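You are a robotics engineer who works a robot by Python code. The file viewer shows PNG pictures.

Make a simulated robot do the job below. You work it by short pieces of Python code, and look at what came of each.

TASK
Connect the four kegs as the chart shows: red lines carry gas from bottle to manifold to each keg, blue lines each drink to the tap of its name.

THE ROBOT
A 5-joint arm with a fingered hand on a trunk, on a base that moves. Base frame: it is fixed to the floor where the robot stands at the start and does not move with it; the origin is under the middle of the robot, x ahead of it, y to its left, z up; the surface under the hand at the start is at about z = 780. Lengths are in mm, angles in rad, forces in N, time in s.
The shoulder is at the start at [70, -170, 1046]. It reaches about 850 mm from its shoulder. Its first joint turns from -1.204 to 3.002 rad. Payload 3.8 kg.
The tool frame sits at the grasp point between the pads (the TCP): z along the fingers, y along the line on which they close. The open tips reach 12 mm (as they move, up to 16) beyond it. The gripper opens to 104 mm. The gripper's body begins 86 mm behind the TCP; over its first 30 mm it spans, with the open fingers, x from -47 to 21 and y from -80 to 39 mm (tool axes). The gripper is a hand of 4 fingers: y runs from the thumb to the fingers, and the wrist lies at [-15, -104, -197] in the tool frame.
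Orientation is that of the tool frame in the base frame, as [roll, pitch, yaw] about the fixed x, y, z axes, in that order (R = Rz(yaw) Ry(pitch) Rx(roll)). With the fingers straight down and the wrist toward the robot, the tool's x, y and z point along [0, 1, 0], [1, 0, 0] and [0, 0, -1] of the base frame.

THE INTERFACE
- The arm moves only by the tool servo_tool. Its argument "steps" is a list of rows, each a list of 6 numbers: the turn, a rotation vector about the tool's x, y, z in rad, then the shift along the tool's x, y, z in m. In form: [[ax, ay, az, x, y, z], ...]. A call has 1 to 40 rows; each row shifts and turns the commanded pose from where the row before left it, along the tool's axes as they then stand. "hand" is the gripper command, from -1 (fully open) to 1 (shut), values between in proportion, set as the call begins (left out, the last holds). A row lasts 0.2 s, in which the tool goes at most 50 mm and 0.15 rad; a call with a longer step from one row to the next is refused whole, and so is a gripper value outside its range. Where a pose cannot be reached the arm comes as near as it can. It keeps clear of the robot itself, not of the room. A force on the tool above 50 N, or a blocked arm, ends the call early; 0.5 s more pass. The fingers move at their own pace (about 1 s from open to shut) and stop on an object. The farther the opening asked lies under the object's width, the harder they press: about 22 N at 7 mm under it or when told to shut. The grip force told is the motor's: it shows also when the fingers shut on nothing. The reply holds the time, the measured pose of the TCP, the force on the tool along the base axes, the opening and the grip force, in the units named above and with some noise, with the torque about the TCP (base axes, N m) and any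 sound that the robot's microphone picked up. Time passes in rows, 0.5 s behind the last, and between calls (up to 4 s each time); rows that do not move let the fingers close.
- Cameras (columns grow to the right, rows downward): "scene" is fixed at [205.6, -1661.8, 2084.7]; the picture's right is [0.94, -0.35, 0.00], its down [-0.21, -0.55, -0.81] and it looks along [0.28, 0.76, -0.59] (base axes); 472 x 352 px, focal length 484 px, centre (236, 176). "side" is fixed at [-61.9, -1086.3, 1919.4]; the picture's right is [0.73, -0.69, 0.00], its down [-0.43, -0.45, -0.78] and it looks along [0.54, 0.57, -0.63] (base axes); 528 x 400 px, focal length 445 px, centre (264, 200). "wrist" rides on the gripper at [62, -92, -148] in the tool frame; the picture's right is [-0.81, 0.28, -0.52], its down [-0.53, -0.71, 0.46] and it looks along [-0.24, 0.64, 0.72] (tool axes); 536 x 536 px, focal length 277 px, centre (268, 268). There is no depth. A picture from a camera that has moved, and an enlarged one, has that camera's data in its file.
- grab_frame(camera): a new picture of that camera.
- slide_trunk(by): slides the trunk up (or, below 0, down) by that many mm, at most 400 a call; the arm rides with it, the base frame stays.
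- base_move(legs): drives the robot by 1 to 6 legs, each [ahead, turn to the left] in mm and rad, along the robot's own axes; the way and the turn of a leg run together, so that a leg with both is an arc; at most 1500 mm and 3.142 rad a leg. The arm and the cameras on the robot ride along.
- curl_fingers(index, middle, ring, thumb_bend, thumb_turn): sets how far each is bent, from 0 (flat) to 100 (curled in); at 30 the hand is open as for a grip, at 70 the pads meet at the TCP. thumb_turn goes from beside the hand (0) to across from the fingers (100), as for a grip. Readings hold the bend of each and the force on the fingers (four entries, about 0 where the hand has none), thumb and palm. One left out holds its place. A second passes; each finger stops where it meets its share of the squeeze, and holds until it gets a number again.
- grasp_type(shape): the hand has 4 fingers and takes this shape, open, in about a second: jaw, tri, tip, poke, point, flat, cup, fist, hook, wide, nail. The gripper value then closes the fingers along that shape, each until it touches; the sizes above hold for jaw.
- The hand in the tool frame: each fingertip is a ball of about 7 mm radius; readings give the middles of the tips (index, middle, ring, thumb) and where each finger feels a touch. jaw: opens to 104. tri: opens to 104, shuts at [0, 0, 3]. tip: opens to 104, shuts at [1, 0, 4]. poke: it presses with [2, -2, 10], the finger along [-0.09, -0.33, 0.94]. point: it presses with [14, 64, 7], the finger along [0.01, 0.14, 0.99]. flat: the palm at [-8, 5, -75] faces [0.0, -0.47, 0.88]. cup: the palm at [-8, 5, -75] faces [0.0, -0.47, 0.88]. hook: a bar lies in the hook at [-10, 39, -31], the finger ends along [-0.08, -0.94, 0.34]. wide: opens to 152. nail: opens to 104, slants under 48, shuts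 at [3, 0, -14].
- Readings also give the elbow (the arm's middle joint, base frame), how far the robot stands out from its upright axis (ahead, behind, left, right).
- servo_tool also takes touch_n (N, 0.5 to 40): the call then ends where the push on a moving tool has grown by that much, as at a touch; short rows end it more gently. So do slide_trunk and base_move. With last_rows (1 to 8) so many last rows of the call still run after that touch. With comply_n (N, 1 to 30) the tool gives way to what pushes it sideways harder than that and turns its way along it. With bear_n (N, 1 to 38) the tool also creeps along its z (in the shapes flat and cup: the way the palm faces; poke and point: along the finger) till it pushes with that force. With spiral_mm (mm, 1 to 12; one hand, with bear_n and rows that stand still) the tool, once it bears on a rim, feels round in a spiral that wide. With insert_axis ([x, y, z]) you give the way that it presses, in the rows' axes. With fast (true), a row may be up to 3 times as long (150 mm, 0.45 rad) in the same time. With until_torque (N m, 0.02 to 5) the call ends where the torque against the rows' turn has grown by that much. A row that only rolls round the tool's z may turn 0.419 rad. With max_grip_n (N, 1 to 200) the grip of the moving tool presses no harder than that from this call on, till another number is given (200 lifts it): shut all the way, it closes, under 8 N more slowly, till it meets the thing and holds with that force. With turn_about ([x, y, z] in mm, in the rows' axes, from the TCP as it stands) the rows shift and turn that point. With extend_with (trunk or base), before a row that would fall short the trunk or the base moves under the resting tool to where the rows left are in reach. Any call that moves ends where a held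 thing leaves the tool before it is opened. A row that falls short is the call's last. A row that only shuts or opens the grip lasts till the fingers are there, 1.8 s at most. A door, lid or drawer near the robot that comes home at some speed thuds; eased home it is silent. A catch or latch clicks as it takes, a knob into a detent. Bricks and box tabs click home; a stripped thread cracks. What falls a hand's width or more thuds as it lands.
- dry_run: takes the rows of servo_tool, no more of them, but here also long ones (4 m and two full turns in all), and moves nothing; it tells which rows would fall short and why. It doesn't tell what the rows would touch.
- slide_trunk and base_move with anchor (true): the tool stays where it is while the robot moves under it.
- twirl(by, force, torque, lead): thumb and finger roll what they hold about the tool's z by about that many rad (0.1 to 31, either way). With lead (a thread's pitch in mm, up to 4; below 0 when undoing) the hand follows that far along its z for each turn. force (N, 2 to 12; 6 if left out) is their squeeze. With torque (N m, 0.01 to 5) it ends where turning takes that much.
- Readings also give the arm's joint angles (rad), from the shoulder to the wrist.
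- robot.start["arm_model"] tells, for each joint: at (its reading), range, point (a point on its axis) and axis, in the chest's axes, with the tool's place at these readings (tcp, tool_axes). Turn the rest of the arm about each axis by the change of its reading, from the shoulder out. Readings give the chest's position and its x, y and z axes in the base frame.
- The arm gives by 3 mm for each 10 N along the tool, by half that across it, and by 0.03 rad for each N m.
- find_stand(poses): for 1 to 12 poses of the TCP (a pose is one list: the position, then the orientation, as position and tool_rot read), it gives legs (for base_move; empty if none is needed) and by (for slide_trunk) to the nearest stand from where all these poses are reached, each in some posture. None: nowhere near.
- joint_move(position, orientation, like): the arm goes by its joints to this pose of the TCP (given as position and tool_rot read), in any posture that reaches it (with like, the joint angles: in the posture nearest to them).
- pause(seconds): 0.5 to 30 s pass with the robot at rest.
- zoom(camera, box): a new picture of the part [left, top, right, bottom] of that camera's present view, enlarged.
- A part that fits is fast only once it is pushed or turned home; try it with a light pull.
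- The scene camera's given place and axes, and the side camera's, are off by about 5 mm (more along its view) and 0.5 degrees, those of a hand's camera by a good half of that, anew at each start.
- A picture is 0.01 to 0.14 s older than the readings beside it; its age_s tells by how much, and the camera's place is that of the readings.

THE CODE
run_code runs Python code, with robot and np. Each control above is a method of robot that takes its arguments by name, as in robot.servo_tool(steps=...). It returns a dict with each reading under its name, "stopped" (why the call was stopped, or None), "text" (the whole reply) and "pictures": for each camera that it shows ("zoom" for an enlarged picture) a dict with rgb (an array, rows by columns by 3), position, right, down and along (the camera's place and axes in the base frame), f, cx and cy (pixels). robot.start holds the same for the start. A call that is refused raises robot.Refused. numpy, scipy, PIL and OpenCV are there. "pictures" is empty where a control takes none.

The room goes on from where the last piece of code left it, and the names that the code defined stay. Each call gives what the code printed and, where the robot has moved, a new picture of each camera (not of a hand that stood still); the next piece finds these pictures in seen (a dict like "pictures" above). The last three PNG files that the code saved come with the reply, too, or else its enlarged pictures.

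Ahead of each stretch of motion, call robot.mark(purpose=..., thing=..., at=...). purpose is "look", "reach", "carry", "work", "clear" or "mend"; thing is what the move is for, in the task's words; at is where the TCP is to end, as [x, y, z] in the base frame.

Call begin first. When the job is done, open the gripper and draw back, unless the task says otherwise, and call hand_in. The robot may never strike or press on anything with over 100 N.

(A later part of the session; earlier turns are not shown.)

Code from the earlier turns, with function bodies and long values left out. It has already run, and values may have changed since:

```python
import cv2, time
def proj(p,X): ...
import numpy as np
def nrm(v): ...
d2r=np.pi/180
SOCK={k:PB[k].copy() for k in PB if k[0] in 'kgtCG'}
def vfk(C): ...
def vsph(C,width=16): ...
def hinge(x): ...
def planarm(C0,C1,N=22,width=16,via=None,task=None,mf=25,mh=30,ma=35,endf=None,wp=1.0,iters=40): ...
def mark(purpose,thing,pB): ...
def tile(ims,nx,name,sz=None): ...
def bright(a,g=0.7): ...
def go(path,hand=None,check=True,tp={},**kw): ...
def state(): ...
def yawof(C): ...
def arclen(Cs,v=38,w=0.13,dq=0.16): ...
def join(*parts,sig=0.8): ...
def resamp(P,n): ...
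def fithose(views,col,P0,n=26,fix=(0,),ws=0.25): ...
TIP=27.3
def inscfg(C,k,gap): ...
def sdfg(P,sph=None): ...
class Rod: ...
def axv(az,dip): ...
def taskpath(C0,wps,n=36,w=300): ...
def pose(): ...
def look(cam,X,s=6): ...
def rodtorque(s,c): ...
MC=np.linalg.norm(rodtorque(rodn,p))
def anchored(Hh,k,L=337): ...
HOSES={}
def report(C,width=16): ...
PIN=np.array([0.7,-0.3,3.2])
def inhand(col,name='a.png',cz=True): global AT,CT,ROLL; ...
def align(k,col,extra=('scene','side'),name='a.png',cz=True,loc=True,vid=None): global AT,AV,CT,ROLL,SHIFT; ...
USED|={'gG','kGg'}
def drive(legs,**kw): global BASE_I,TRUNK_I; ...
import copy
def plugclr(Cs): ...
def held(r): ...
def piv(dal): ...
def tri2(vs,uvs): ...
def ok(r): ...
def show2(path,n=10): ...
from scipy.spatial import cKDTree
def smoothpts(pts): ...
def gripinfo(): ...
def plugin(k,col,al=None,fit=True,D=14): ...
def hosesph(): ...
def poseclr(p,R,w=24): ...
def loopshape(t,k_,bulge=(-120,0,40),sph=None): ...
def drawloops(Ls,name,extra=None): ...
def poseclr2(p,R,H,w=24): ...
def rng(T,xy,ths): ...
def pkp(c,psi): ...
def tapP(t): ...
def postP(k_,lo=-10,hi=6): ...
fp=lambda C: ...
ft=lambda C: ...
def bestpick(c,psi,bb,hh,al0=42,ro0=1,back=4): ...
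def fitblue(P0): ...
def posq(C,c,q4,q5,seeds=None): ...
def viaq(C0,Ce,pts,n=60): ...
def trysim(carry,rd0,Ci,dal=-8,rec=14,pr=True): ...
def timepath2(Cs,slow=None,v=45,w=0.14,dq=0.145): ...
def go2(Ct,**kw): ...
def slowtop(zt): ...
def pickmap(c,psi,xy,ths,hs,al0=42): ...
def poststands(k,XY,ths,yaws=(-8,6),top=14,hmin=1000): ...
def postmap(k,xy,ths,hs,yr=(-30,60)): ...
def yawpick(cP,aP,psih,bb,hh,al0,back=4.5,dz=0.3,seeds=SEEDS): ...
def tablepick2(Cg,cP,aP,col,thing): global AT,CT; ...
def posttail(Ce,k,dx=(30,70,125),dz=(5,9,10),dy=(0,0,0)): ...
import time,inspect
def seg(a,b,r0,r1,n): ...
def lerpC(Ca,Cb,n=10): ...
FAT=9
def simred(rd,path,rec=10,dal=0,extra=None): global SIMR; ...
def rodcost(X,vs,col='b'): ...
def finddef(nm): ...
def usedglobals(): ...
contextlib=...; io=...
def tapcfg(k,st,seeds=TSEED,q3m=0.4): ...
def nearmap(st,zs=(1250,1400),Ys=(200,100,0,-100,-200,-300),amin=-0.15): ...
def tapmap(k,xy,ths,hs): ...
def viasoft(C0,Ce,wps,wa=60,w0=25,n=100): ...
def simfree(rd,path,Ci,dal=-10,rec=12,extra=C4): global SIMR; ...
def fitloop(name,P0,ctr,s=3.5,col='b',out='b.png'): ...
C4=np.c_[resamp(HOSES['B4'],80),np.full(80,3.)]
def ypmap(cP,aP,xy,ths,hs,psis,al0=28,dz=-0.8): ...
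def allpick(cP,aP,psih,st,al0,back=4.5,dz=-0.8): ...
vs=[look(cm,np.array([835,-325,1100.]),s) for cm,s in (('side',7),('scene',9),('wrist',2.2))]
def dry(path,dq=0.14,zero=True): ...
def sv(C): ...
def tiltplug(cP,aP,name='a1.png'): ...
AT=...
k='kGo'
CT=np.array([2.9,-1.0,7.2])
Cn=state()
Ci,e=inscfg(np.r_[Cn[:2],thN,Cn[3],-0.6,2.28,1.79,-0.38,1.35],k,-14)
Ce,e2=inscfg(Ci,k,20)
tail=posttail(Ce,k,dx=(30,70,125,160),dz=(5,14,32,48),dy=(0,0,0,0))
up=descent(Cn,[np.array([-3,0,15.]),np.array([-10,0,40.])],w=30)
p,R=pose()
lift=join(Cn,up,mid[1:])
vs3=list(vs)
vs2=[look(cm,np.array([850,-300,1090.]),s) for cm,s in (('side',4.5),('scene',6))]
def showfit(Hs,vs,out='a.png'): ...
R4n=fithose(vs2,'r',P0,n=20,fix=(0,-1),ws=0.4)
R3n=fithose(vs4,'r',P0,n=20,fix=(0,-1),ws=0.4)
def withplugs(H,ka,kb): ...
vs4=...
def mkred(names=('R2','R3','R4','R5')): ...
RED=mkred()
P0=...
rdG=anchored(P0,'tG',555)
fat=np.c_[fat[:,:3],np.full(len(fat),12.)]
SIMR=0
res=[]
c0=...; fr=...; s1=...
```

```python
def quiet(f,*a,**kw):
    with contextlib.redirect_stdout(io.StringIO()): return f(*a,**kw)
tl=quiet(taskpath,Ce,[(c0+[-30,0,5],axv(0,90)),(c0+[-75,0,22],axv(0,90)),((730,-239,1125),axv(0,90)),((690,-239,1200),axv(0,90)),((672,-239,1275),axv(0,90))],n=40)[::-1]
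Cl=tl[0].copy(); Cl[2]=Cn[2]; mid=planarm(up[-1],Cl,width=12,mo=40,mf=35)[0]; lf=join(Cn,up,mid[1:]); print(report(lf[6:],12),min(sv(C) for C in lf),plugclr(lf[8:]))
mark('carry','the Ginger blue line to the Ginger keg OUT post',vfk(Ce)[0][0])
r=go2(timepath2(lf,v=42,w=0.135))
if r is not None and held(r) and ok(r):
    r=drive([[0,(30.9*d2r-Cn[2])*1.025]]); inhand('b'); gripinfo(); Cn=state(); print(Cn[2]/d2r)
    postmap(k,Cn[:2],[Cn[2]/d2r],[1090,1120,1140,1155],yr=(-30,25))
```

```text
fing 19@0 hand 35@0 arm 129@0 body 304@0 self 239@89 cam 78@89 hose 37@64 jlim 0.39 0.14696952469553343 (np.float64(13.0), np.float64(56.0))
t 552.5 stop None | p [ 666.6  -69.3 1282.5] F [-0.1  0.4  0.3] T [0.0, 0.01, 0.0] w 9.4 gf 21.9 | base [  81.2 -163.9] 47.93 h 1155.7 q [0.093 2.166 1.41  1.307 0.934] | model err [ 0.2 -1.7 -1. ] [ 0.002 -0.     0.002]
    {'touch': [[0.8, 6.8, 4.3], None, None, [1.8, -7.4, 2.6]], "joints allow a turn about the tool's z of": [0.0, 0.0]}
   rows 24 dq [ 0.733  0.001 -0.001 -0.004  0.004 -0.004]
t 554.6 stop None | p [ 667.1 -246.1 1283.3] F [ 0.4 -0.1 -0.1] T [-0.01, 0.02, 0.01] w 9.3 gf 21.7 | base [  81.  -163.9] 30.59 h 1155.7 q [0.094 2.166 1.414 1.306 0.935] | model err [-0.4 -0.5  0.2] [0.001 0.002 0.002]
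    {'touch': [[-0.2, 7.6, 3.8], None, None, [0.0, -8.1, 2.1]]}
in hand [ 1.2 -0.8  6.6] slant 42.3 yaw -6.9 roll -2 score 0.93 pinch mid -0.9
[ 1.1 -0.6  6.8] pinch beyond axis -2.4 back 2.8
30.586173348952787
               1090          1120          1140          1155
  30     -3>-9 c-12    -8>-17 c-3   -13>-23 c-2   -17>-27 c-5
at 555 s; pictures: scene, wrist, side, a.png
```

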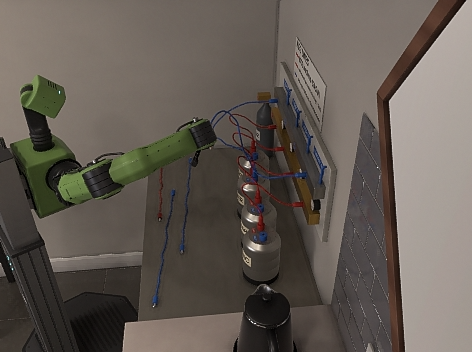

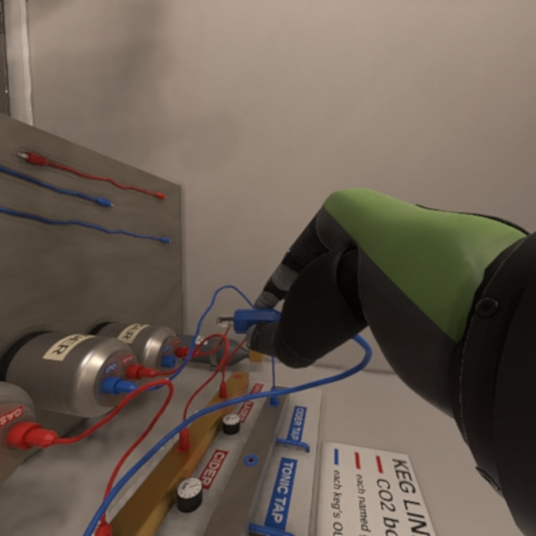

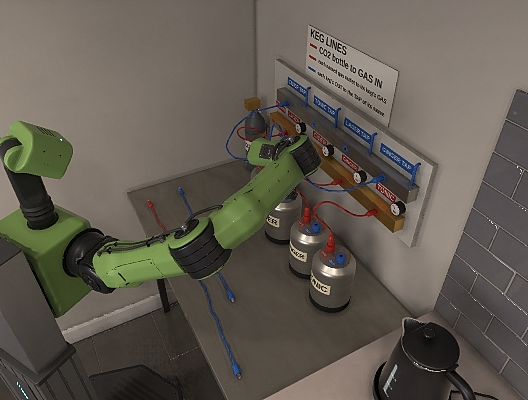

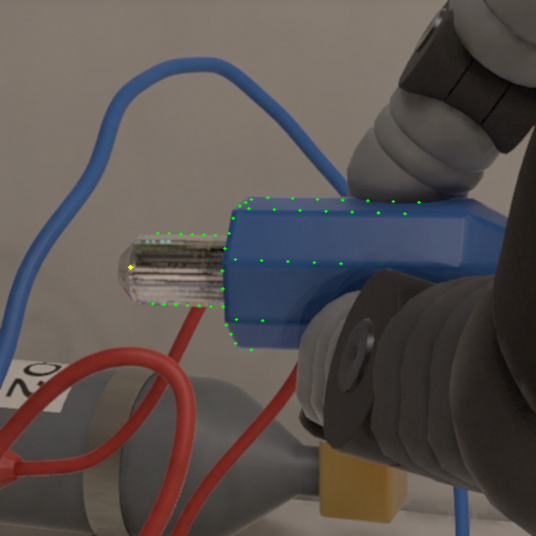

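```python
vs=[look('side',(780,-300,1250),3.2),look('scene',(780,-300,1250),4.0),look('wrist',(750,-280,1250),1.0)]
sG,fr=simred(rdG,np.vstack([lf,lerpC(lf[-1],Cn)]),rec=3,extra=C4); print(sG.X[::3].round().tolist())
showfit([sG.X],vs)
```

```text
tq y [ 0.    0.08 -0.19] 
   |tq| [0.   0.35 0.36]
[[670.0, -243.0, 1279.0], [670.0, -252.0, 1331.0], [674.0, -293.0, 1358.0], [676.0, -342.0, 1352.0], [676.0, -384.0, 1324.0], [681.0, -412.0, 1283.0], [698.0, -424.0, 1238.0], [729.0, -420.0, 1199.0], [772.0, -403.0, 1179.0], [817.0, -383.0, 1179.0], [863.0, -365.0, 1191.0], [911.0, -356.0, 1202.0], [963.0, -355.0, 1203.0]]
at 555 s; pictures: a.png
```

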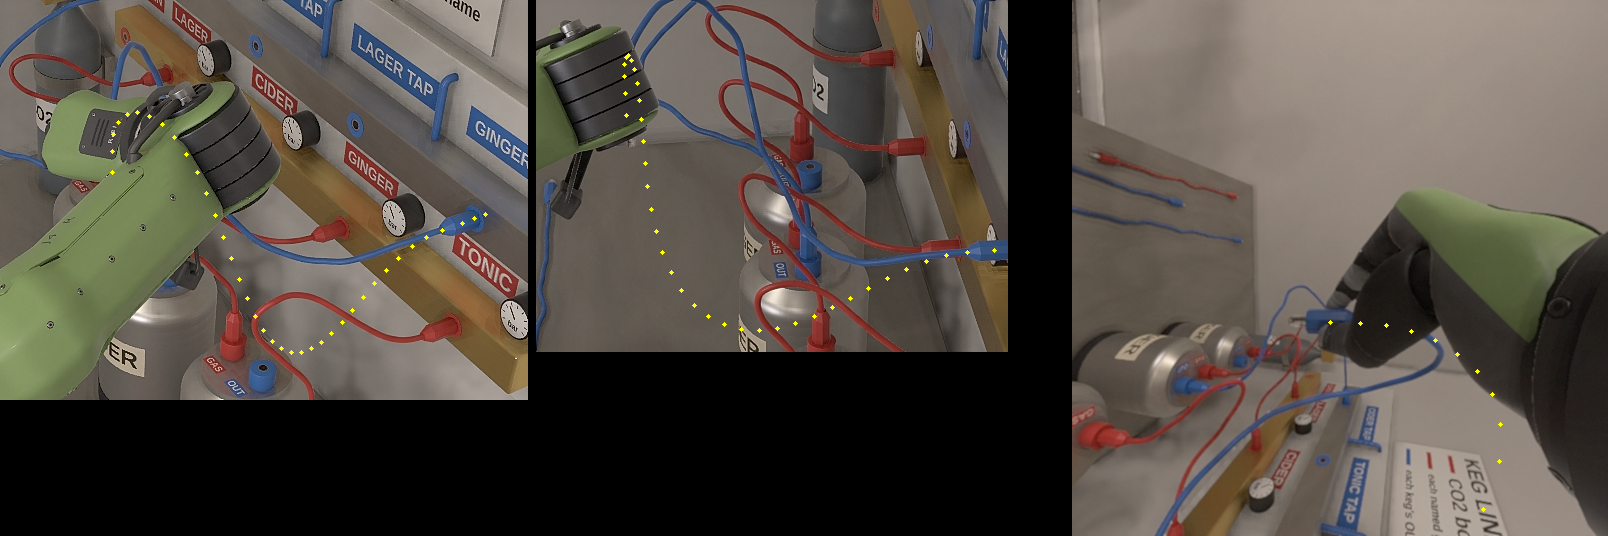

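```python
p,R=pose(); c1=p+R@CT; a1=R@AT
pts=[tri2(vs[:2],[(133,45),(697-536,-3)]),tri2([vs[0],vs[1]],[(310,260),(860-536,262)])]; print(pts)
P0=smoothpts([c1-22*a1,c1-60*a1+[5,5,0],[715,-215,1385],[755,-205,1340],[770,-220,1260],[790,-260,1195],[840,-320,1180],[890,-350,1196],SOCK['tG']-[35,0,0]])
vs[1]=look('scene',(780,-290,1290),3.6)
Hf=fithose(vs,'b',P0,n=26,fix=(0,-1)); print(Hf[::2].round().tolist(),np.linalg.norm(np.diff(Hf,axis=0),axis=1).sum()); showfit([Hf],vs)
```

```text
[array([ 735.44443791, -159.86655264, 1336.19694195]), array([ 858.64661803, -270.4692566 , 1138.85028396])]
[[670.0, -243.0, 1301.0], [685.0, -221.0, 1345.0], [714.0, -188.0, 1353.0], [742.0, -161.0, 1331.0], [765.0, -143.0, 1296.0], [777.0, -144.0, 1255.0], [783.0, -165.0, 1215.0], [797.0, -193.0, 1182.0], [820.0, -220.0, 1155.0], [815.0, -261.0, 1164.0], [821.0, -302.0, 1178.0], [859.0, -330.0, 1181.0], [904.0, -346.0, 1196.0]] 582.126525084696
at 555 s; pictures: a.png
```

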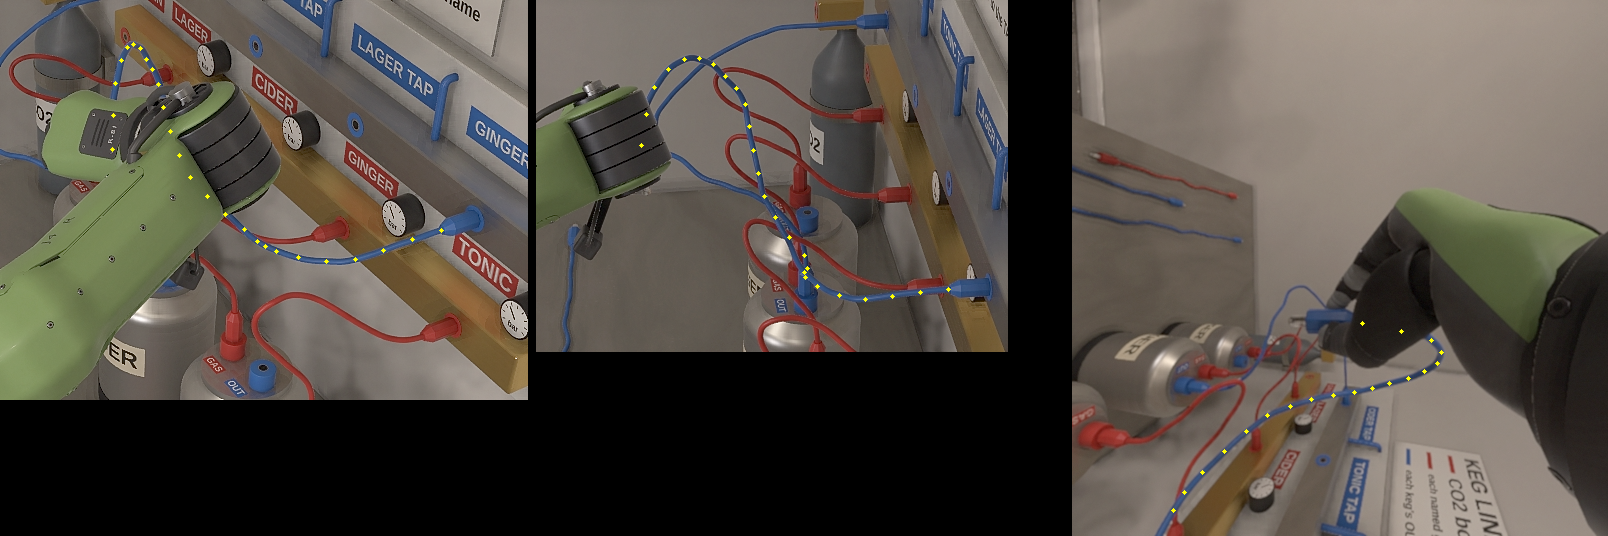

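```python
def transport(X,d0):
    e=np.diff(X,axis=0); ln=np.linalg.norm(e,axis=1); t=e/ln[:,None]; d=nrm(d0-(d0@t[0])*t[0])
    for i in range(1,len(t)):
        a,b=t[i-1],t[i]; d=d-(d@b)/(1+a@b)*(a+b)
    return d,t,ln
def twist_raw(X,d0,d1):
    d,t,ln=transport(X,d0); return np.arctan2(np.cross(d,d1)@t[-1],d@d1),t,ln
def twist_grad(t,ln):
    kb=2*np.cross(t[:-1],t[1:])/(1+(t[:-1]*t[1:]).sum(1))[:,None]; G_=np.zeros((len(t)+1,3)); a=kb/(2*ln[:-1,None]); b=kb/(2*ln[1:,None])
    G_[:-2]-=a; G_[2:]+=b; G_[1:-1]+=a-b; return G_
class Rod2(Rod):
    beta=1.0; Th=0.; raw=None; d0=None; d1=np.array([0,1.,0])
    def upd(s,X):
        a,t,ln=twist_raw(X,s.d0,s.d1)
        if s.raw is not None: s.Th+=(a-s.raw+np.pi)%(2*np.pi)-np.pi
        s.raw=a; return t,ln
    def step(s,c,a,sph=None,it=8,visc=2e-8):
        X0=s.X.copy(); X=s.X.copy(); N=len(X); X[0]=c-1.5*a; X[1]=c-21.5*a; kc=2e-4; ks=2e-3; Lh=s.l[1:-3].sum()
        c2,a2=s.anchor; X[-4]=c2-21.5*a2; X[-3]=c2; X[-2]=c2+13.5*a2; X[-1]=c2+25.5*a2; free=np.arange(6,3*(N-4)); ii=np.arange(N-1)
        for _ in range(it):
            A=s.K.copy(); g=(s.K@X.ravel()).reshape(N,3); g[:,2]+=s.m; g+=visc*(X-X0); A+=np.eye(3*N)*(visc+3e-7)
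            t,ln=s.upd(X); Gt=twist_grad(t,ln); g+=s.beta/Lh*s.Th*Gt; A+=s.beta/Lh*np.outer(Gt.ravel(),Gt.ravel())
            J=np.zeros((N-1,N,3)); J[ii,ii]=-t; J[ii,ii+1]=t; J=J.reshape(N-1,-1)
            A+=ks*J.T@J; g+=(ks*J.T@(ln-s.l)).reshape(N,3)
            dd,nn=sdfg(X,sph); pen=s.r-dd; pen[:3]=-9; fn=kc*hinge(pen); s.fn=0.5*s.fn+0.5*fn
            for i in np.nonzero((pen>-0.3)|(s.fn>1e-7))[0]:
                Pn=np.outer(nn[i],nn[i]); Pt=np.eye(3)-Pn; v=Pt@(X[i]-X0[i]); kf=s.mu*s.fn[i]/(np.linalg.norm(v)+0.05)
                A[3*i:3*i+3,3*i:3*i+3]+=kc*Pn*(pen[i]>-0.3)+kf*Pt; g[i]+=-fn[i]*nn[i]+kf*v
            dx=-np.linalg.solve(A[np.ix_(free,free)],g.ravel()[free]); mx=np.abs(dx).max()
            if mx>3: dx*=3/mx
            X.reshape(-1)[free]+=dx
        s.X=X; s.upd(X)
def twisted(rd,d0,Th,beta):
    s=copy.deepcopy(rd); s.__class__=Rod2; s.beta=beta; s.d0=d0.copy(); s.raw=None; s.Th=Th; s.upd(s.X); return s
rb=anchored(Hf,'tG',555); X=rb.X; a,t,ln=twist_raw(X,R[:,1],np.array([0,1.,0])); X2=X.copy(); X2[12]+=[1e-4,0,0]; print((twist_raw(X2,R[:,1],np.array([0,1.,0]))[0]-a)/1e-4,twist_grad(t,ln)[12,0])
Hd=cKDTree(resamp(Hf,200)); p_,R_,Ph,rh=vsph(Cn[None],12)[:4]; hs_=np.c_[Ph[0],rh]; CAL=[]
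for beta in (0.7,1.5):
    for M in (-4.5,-3,-1.5,0,1.5,3,4.5):
        s=twisted(rb,R[:,1],M/beta,beta); s.rest(c1,a1,hs_,n=120); e=Hd.query(s.X[1:-3])[0]; CAL.append((e.mean(),beta,M,s)); print(beta,M,'Th*beta %.2f'%(s.Th*beta),'err %.1f'%e.mean())
```

```text
0.008601281451525722 0.008601244874404543
0.7 -4.5 Th*beta -1.09 err 68.8
0.7 -3 Th*beta -1.06 err 57.9
0.7 -1.5 Th*beta -1.20 err 20.6
0.7 0 Th*beta 0.10 err 10.8
0.7 1.5 Th*beta 1.44 err 11.0
0.7 3 Th*beta 2.65 err 27.4
0.7 4.5 Th*beta 0.18 err 95.2
1.5 -4.5 Th*beta -0.85 err 56.1
1.5 -3 Th*beta -1.89 err 31.0
1.5 -1.5 Th*beta -0.95 err 18.2
1.5 0 Th*beta 0.19 err 10.4
1.5 1.5 Th*beta 1.38 err 10.7
1.5 3 Th*beta 2.46 err 22.3
1.5 4.5 Th*beta -4.20 err 102.0
at 555 s; pictures: none, as the robot has not moved
```

```python
def simtw(s0,path,rec=10,dal=0,extra=None,arm=True,stepmm=3):
    global SIMR
    s=copy.deepcopy(s0); ct,at=piv(dal); SIMR=64.5; RR=RED if extra is None else np.vstack([RED,extra])
    L=arclen(path,v=stepmm,w=0.025,dq=1); n=int(L[-1])+2; t=np.linspace(0,L[-1],n); Cs=np.array([np.interp(t,L,path[:,j]) for j in range(9)]).T
    o=vsph(Cs,12); p,R,Ph,rh,Pa,ra=o[:6]; out=[]; tq=[]; idx=np.linspace(0,n-1,rec).round().astype(int); th=[]
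    try:
        for i in range(n):
            near=RR[cKDTree(s.X).query(RR[:,:3])[0]<45]; fat=np.c_[near[:,:3],np.maximum(near[:,3],3+FAT)]; s.d0=R[i][:,1]
            s.step(p[i]+R[i]@ct,R[i]@at,np.vstack([np.c_[Ph[i],rh],np.c_[Pa[i],ra],fat])); tq.append(R[i].T@rodtorque(s,p[i]+R[i]@PIN)/MC); th.append(s.Th*s.beta)
            if i in idx: out.append((s.X.copy(),np.c_[Ph[i],rh]))
    finally: SIMR=0
    s.tq=np.array(tq); print('tq y',s.tq[idx,1].round(2),'|tq|',np.linalg.norm(s.tq[idx],axis=1).round(2),'M',np.array(th)[idx].round(1)); return s,out
o=vsph(Cn[None],12); print([np.shape(x) for x in o])
Ci,e=inscfg(np.r_[Cn[:4],Ci[4:]],k,-14); Ce,e2=inscfg(Ci,k,20); c0=SOCK[k]+[0,0,TIP+20]
tail=taskpath(Cn,[((690,-241,1200),axv(0,90)),((730,-239,1125),axv(0,90)),(c0+[-75,0,22],axv(0,90)),(c0+[-30,0,5],axv(0,90)),(c0,axv(0,90))],n=40); print(report(tail,12),(tail[-1]-Ce).round(2))
outs=[]
for e_,beta,M,s in CAL:
    if e_<12:
        print(beta,M); s1,fr=simtw(s,np.vstack([tail,Ci]),rec=8,extra=C4); print(s1.X[::3].round().tolist()); outs.append((s1,fr))
drawloops([f[0] for f in outs[0][1]],'a.png',outs[0][1][-1][1]); drawloops([f[0] for f in outs[3][1]],'b.png',outs[3][1][-1][1])
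```

```text
[(1, 3), (1, 3, 3), (1, 46, 3), (46,), (), (1, 14, 3), (14,), (1, 14, 3), (14,)]
ik err 0.3 max joint step 0.16
fing 62@39 hand 114@39 arm 176@35 body 303@0 self 239@39 cam 78@0 hose -5@39 jlim 0.37 [ 0.  0.  0.  0.  0. -0. -0.  0. -0.]
0.7 0
Traceback (most recent call last):
  File "code394", line 19, in <module>
    print(beta,M); s1,fr=simtw(s,np.vstack([tail,Ci]),rec=8,extra=C4); print(s1.X[::3].round().tolist()); outs.append((s1,fr))
                         ~~~~~^^^^^^^^^^^^^^^^^^^^^^^^^^^^^^^^^^^^^^^
  File "code394", line 9, in simtw
    s.step(p[i]+R[i]@ct,R[i]@at,np.vstack([np.c_[Ph[i],rh],np.c_[Pa[i],ra],fat])); tq.append(R[i].T@rodtorque(s,p[i]+R[i]@PIN)/MC); th.append(s.Th*s.beta)
                                                                 ~~^^^
TypeError: 'int' object is not subscriptable
at 555 s; pictures: none, as the robot has not moved
```

```python
srcs=inspect.getsource(simtw).replace("p,R,Ph,rh,Pa,ra=o[:6]","p,R,Ph,rh=o[:4]; Pa,ra=o[5:7]"); exec(srcs,globals())
outs=[]
for e_,beta,M,s in CAL:
    if e_<12:
        print(beta,M); s1,fr=simtw(s,np.vstack([tail,Ci]),rec=8,extra=C4); print(s1.X[::3].round().tolist()); outs.append((s1,fr))
drawloops([f[0] for f in outs[0][1]],'a.png',outs[0][1][-1][1]); drawloops([f[0] for f in outs[3][1]],'b.png',outs[3][1][-1][1])
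```

```text
0.7 0
tq y [ 0.36  0.34  0.29  0.19  0.16 -0.04 -0.07 -0.08] |tq| [0.4  0.38 0.33 0.28 0.31 0.32 0.27 0.18] M [0.1 0.2 0.4 0.5 0.4 0.8 1.2 1. ]
[[842.0, -239.0, 1006.0], [842.0, -233.0, 1059.0], [843.0, -203.0, 1099.0], [859.0, -161.0, 1121.0], [898.0, -131.0, 1124.0], [943.0, -140.0, 1112.0], [960.0, -183.0, 1098.0], [943.0, -230.0, 1095.0], [913.0, -268.0, 1106.0], [886.0, -301.0, 1133.0], [881.0, -332.0, 1170.0], [911.0, -354.0, 1201.0], [963.0, -355.0, 1203.0]]
0.7 1.5
tq y [ 0.32  0.3   0.29  0.23  0.15 -0.03 -0.23 -0.25] |tq| [0.34 0.33 0.33 0.33 0.36 0.35 0.23 0.25] M [ 1.4  1.6  1.7  1.8  1.7  0.9 -1.7 -1.3]
[[842.0, -239.0, 1006.0], [836.0, -237.0, 1059.0], [808.0, -233.0, 1100.0], [767.0, -233.0, 1129.0], [725.0, -246.0, 1153.0], [694.0, -277.0, 1176.0], [689.0, -321.0, 1198.0], [716.0, -360.0, 1211.0], [762.0, -377.0, 1215.0], [813.0, -376.0, 1212.0], [862.0, -365.0, 1207.0], [911.0, -356.0, 1204.0], [963.0, -355.0, 1203.0]]
1.5 0
tq y [ 0.36  0.34  0.29  0.19  0.13 -0.02 -0.03 -0.06] |tq| [0.39 0.37 0.34 0.29 0.31 0.35 0.32 0.22] M [0.2 0.4 0.7 1.  0.8 1.2 1.8 1.8]
[[842.0, -239.0, 1006.0], [842.0, -233.0, 1059.0], [846.0, -201.0, 1098.0], [862.0, -159.0, 1118.0], [900.0, -128.0, 1120.0], [945.0, -135.0, 1107.0], [962.0, -179.0, 1096.0], [945.0, -226.0, 1097.0], [914.0, -263.0, 1111.0], [886.0, -296.0, 1137.0], [881.0, -330.0, 1173.0], [911.0, -353.0, 1201.0], [963.0, -355.0, 1203.0]]
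1.5 1.5
tq y [ 0.32  0.3   0.28  0.23  0.16 -0.03 -0.24 -0.23] |tq| [0.34 0.33 0.33 0.34 0.36 0.33 0.25 0.28] M [ 1.4  1.6  1.9  2.1  1.9  0.7 -3.  -3.3]
[[842.0, -239.0, 1006.0], [835.0, -240.0, 1059.0], [806.0, -243.0, 1099.0], [766.0, -249.0, 1129.0], [725.0, -261.0, 1156.0], [693.0, -284.0, 1187.0], [689.0, -315.0, 1224.0], [721.0, -342.0, 1250.0], [768.0, -355.0, 1252.0], [816.0, -358.0, 1237.0], [862.0, -356.0, 1217.0], [911.0, -355.0, 1204.0], [963.0, -355.0, 1203.0]]
at 555 s; pictures: a.png, b.png
```

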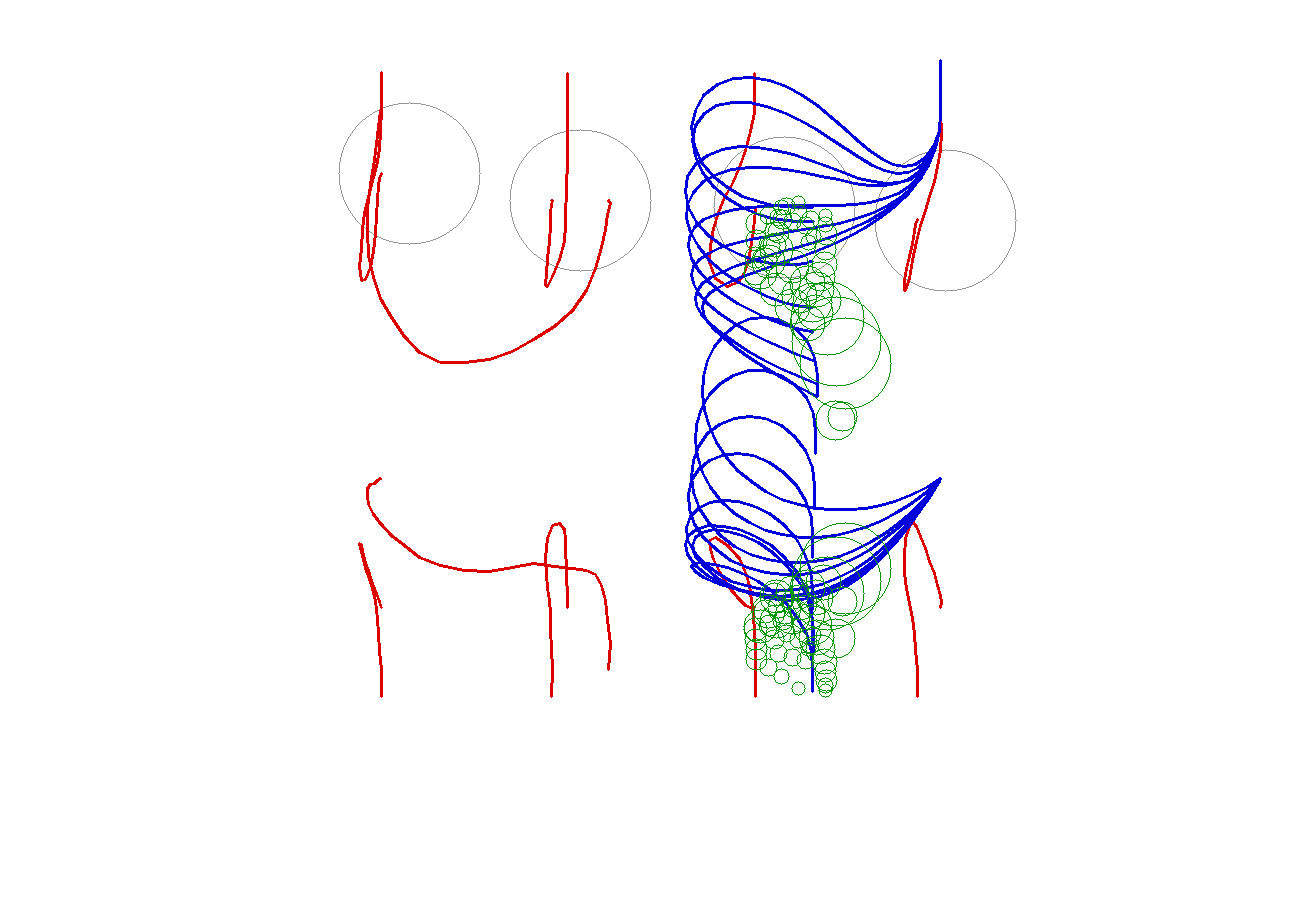

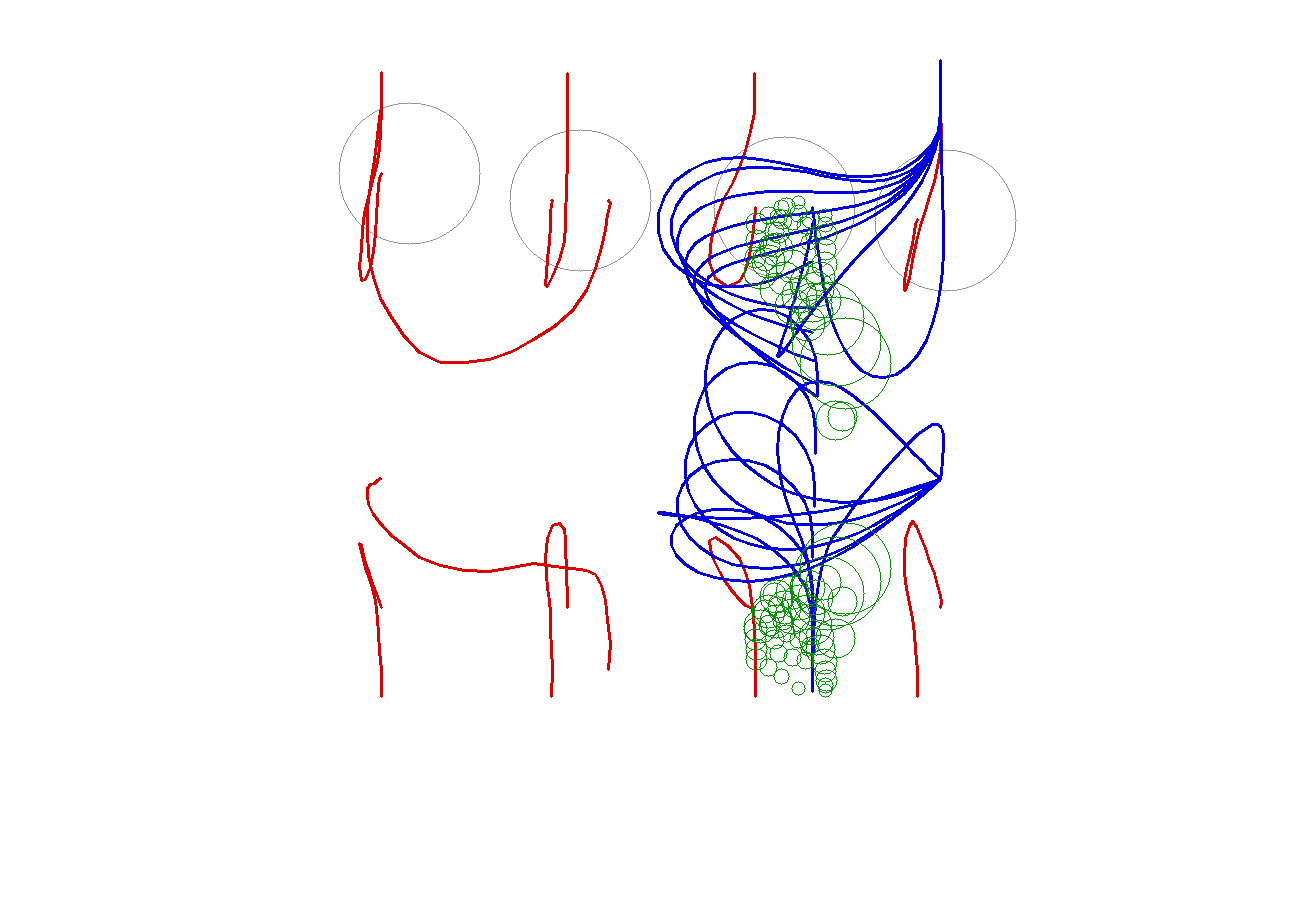

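```python
mark('carry','the Ginger blue line to the Ginger keg OUT post',vfk(tail[-1])[0][0])
r=go(tail,tp=dict(v=30,w=0.11))
if r is not None and held(r): ps=align(k,'b'); gripinfo()
```

```text
t 558.9 stop None | p [ 840.1 -237.3 1045. ] F [-0.3  0.1 -1.5] T [-0.04, -0.02, 0.06] w 8.8 gf 21.5 | base [  81.  -163.9] 30.58 h 1156.0 q [-0.482  2.197  1.751 -0.182  1.22 ] | model err [ 1.7 -0.3 -0. ] [-0.001 -0.001 -0.   ]
    {'touch': [[0.6, 8.1, 3.6], None, None, [2.4, -8.8, 3.5]], "joints allow a turn about the tool's z of": [0.0, 0.0]}
   rows 18 miss [2.4 0.3 0.7] [-0.27 -0.01  0.17] dq [ 0.138 -0.001  0.004 -0.004  0.006  0.   ]
holes ['tT', 'kGo'] tool shift [-1.2 -1.2  0.7] rot [-0.0002 -0.0009  0.0007] res 0.1
hole: wrist [-0.   0.1  0. ] 1.34 | wrist only tip [-1.5  2.4 19.9] score 0.90 | depth by 48 points: -0.2 profile 4 7 6 12 27 37 38 23 11 5 5 4 4
in hand [ 3.2 -0.4  6.7] slant 38.3 yaw -2.8 mid -0.7 | tip - hole [-1.8  2.3 20. ] axis [-0.044  0.085 -0.995]
[ 3.2 -0.4  6.8] pinch beyond axis -1.3 back 4.2
at 560 s; pictures: scene, wrist, side, a.png
```

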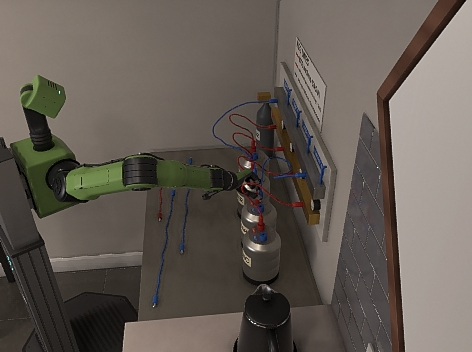

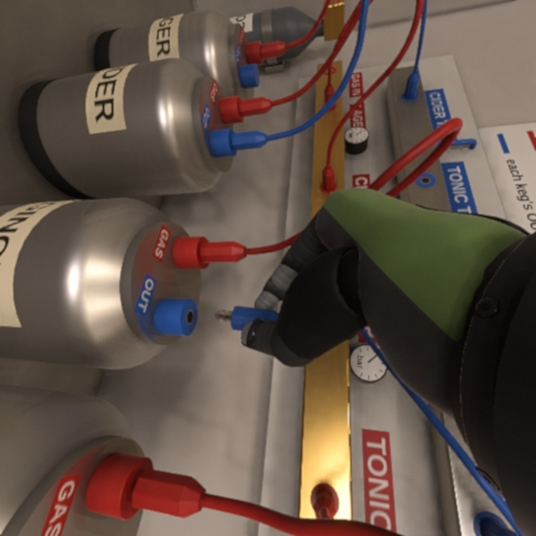

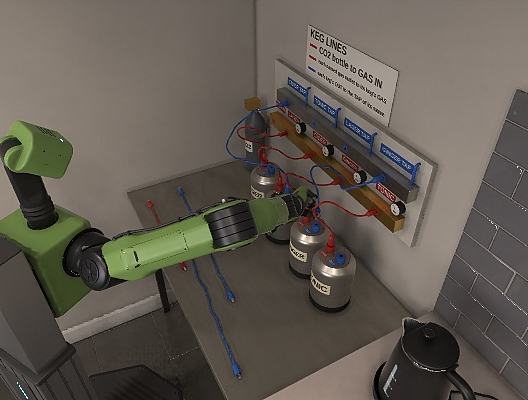

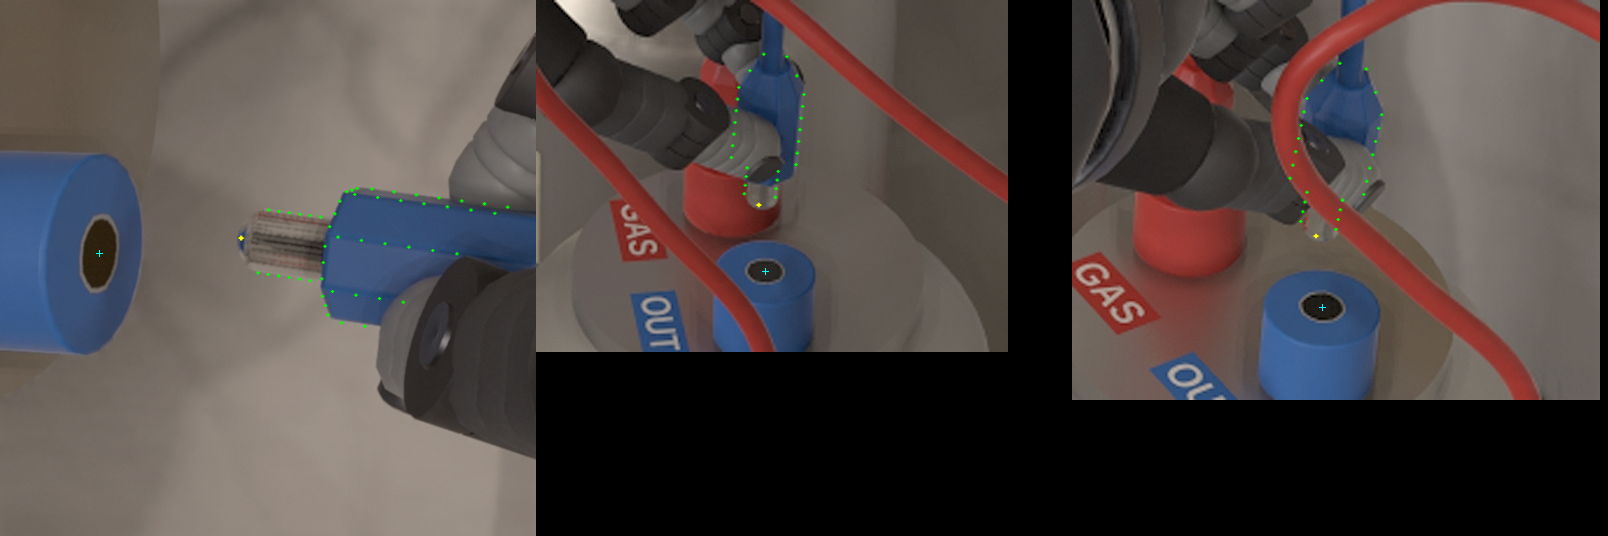

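```python
for g in (5,-14,-24):
    C,e=inscfg(state(),k,g); print(g,C[4:].round(2),round(e,2),round(yawof(C)),round(sv(C),2),report(C,12))
r=plugin(k,'b',None,fit=False); print(k in USED)
```

```text
5 [-0.53  2.23  1.79 -0.3   1.18] 0.0 -18 0.35 fing 49@0 hand 94@0 arm 174@0 body 302@0 self 236@0 cam 90@0 hose 2@0 jlim 0.33
-14 [-0.61  2.29  1.81 -0.42  1.28] 0.0 -23 0.35 fing 30@0 hand 75@0 arm 165@0 body 302@0 self 232@0 cam 90@0 hose 2@0 jlim 0.28
-24 [-0.64  2.31  1.82 -0.47  1.33] 0.0 -25 0.36 fing 20@0 hand 65@0 arm 160@0 body 302@0 self 231@0 cam 90@0 hose -1@0 jlim 0.25
fing 46@4 hand 91@4 arm 173@4 body 302@0 self 235@4 cam 90@0 hose -5@0 jlim 0.31
t 561.2 stop None | p [ 839.1 -237.3 1026. ] F [0.9 0.6 0. ] T [-0.01, -0.01, -0.01] w 8.8 gf 22.2 | base [  81.2 -163.8] 30.58 h 1156.0 q [-0.552  2.25   1.798 -0.335  1.213] | model err [ 0.9 -0.7 -0.3] [ 0.002 -0.001 -0.002]
    {'touch': [[1.9, 8.6, 3.8], None, None, [1.1, -8.0, 3.4]], "joints allow a turn about the tool's z of": [0.0, 0.0]}
in hand [ 3.  -0.3  7. ] slant 41.6 yaw -1.7 score 0.80 tip - hole [ 1.2 -0.4  1.3] axis [ 0.061  0.003 -0.998]
t 564.9 stop None | p [ 839.1 -235.9 1020. ] F [ 0.  -0.5  3.2] T [-0.01, 0.01, 0.01] w 8.4 gf 22.1 | base [  81.4 -163.8] 30.58 h 1156.0 q [-0.567  2.257  1.747 -0.227  1.222] | model err [-0.6 -0.2  0.6] [-0.002 -0.002  0.   ]
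    {'touch': [[1.2, 8.1, 4.1], None, None, [1.2, -8.4, 2.9]], "joints allow a turn about the tool's z of": [0.0, 0.0]}
in hand [ 2.1 -0.2  7.1] slant 43.7 yaw -2.0 score 0.91 tip - hole [ 1.8 -0.  -4.9] axis [ 0.038 -0.018 -0.999]
depth 4.9 push 3.2 side(y) -0.4 side(m) 0.2 | moment about m 4 about y 20
m shift 0.8
t 566.9 stop None | p [ 839.2 -236.1 1009.6] F [0.1 2.2 9.1] T [0.05, -0.09, 0.01] w 7.8 gf 21.9 | base [  79.9 -162.5] 30.59 h 1155.3 q [-0.6    2.272  1.765 -0.304  1.272] | model err [1.1 0.3 1.5] [-0.003 -0.001  0.001]
    {'touch': [[1.1, 8.3, 4.3], None, None, [0.4, -7.1, 3.5]], "joints allow a turn about the tool's z of": [0.0, 0.0], 'heard': 'snap'}
heard snap depth 15.5 push 9.1 side(y) 2.4 side(m) -0.7 | moment about m 38 about y -34
t 568.2 stop None | p [ 839.5 -235.8 1010.8] F [ 0.6  2.  -3.5] T [0.04, 0.02, 0.04] w 7.8 gf 22.0 | base [  81.7 -164.3] 30.58 h 1154.6 q [-0.583  2.258  1.751 -0.25   1.239] | model err [-0.   2.5 -0.2] [-0.001  0.002  0.001]
    {'touch': [[1.8, 7.9, 4.4], None, None, [3.0, -7.5, 2.4]], "joints allow a turn about the tool's z of": [0.0, 0.0]}
pull 3.5 depth 12.7 None
True
at 568 s; pictures: scene, wrist, side, a1.png, a2.png, a.png
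```

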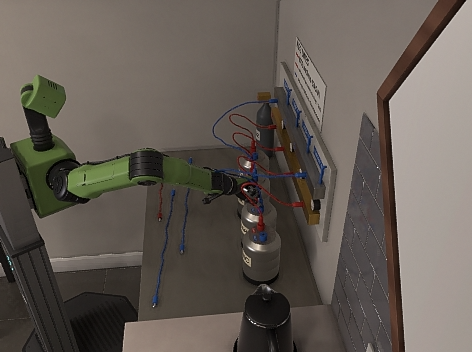

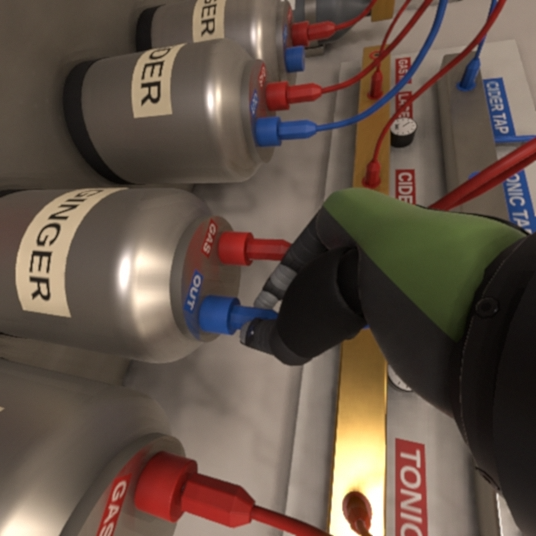

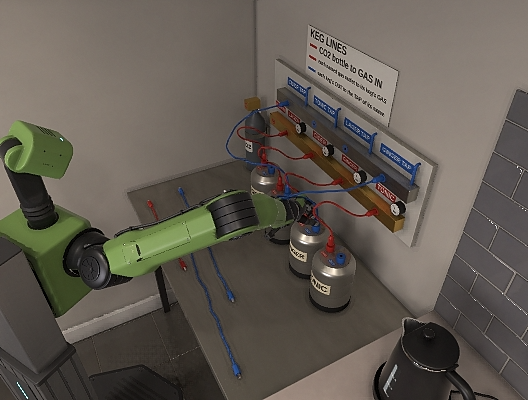

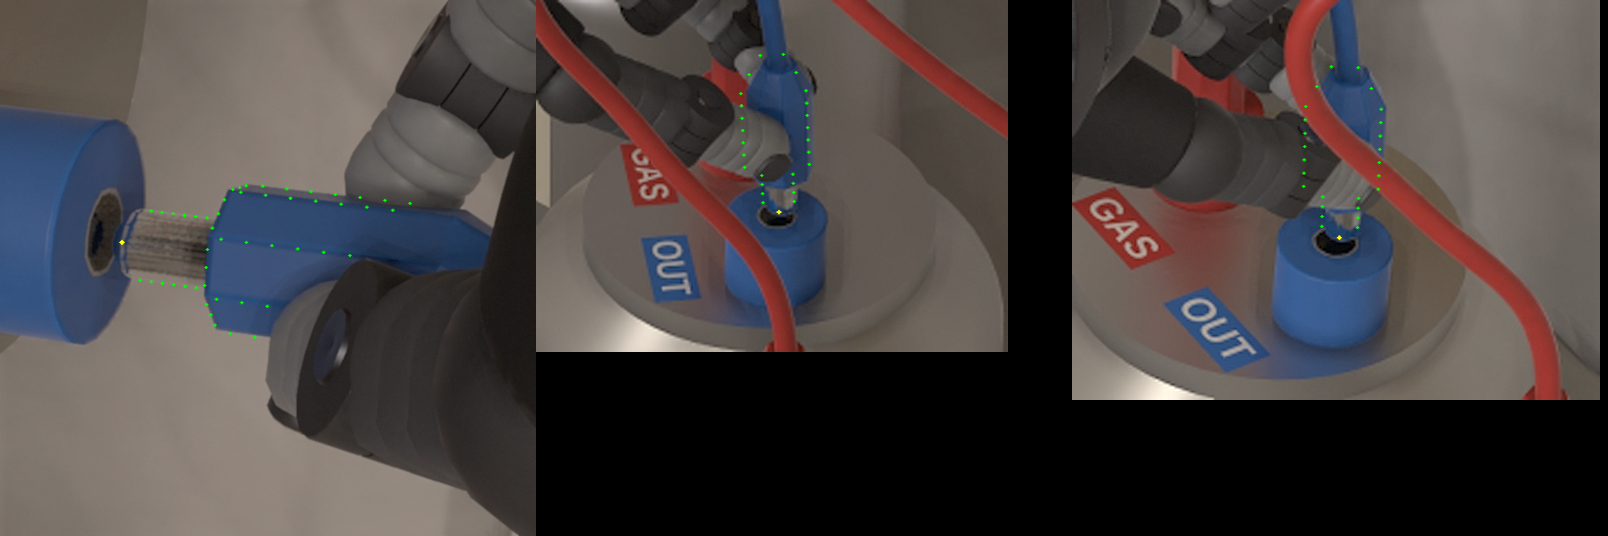

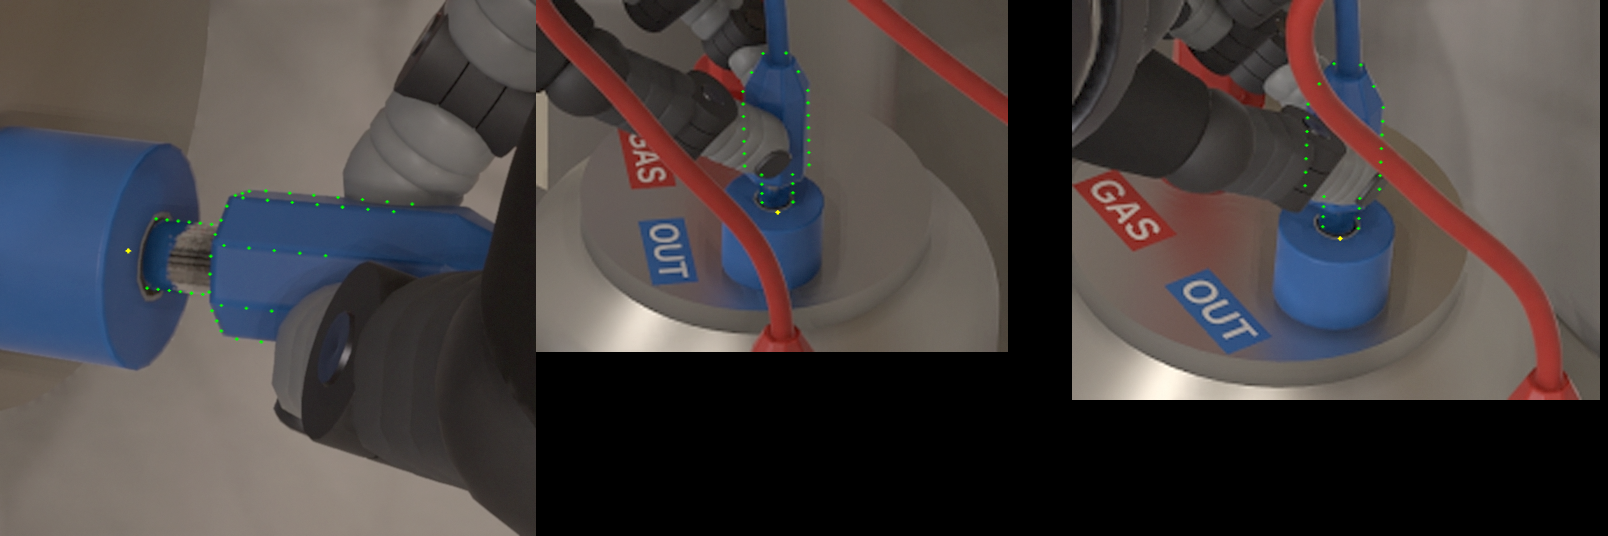

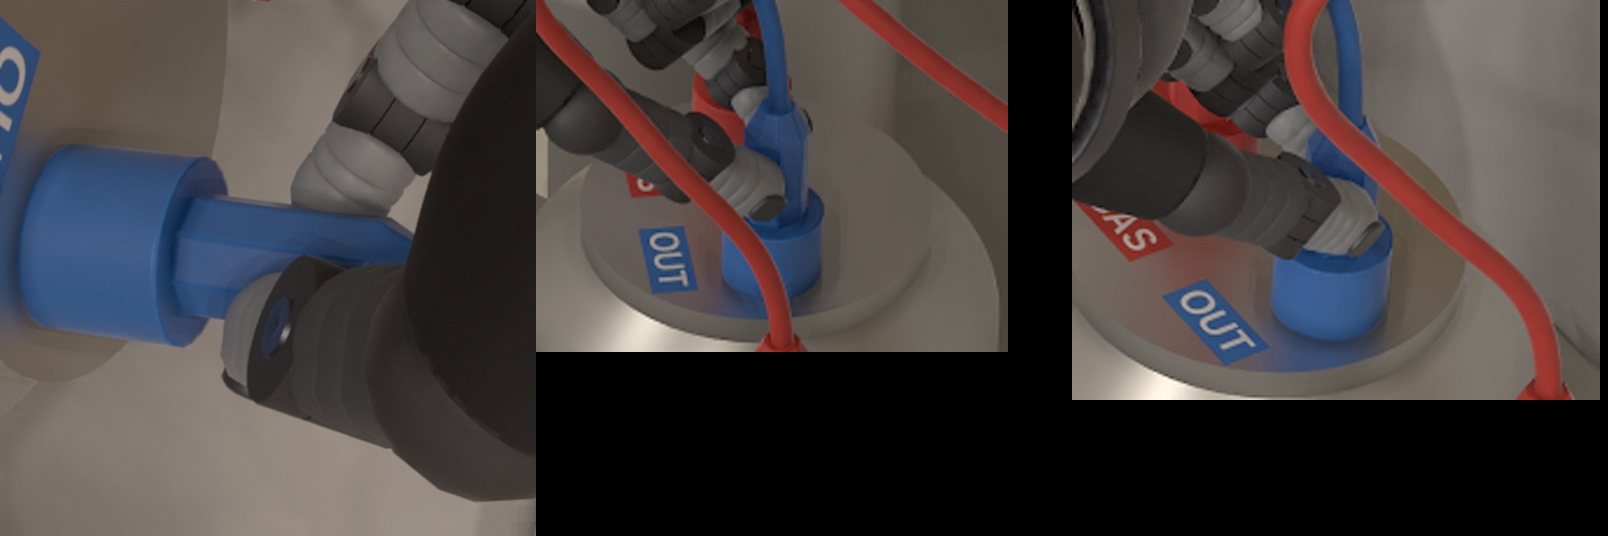

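```python
SHIFT=np.zeros(3)
vs=[look('side',(800,-250,1130),4.5),look('scene',(800,-250,1130),5.5)]
tile([cv2.resize(bright(v['rgb']),None,fx=1.5,fy=1.5) for v in vs],2,'a.png')
```

```text
at 568 s; pictures: a.png
```

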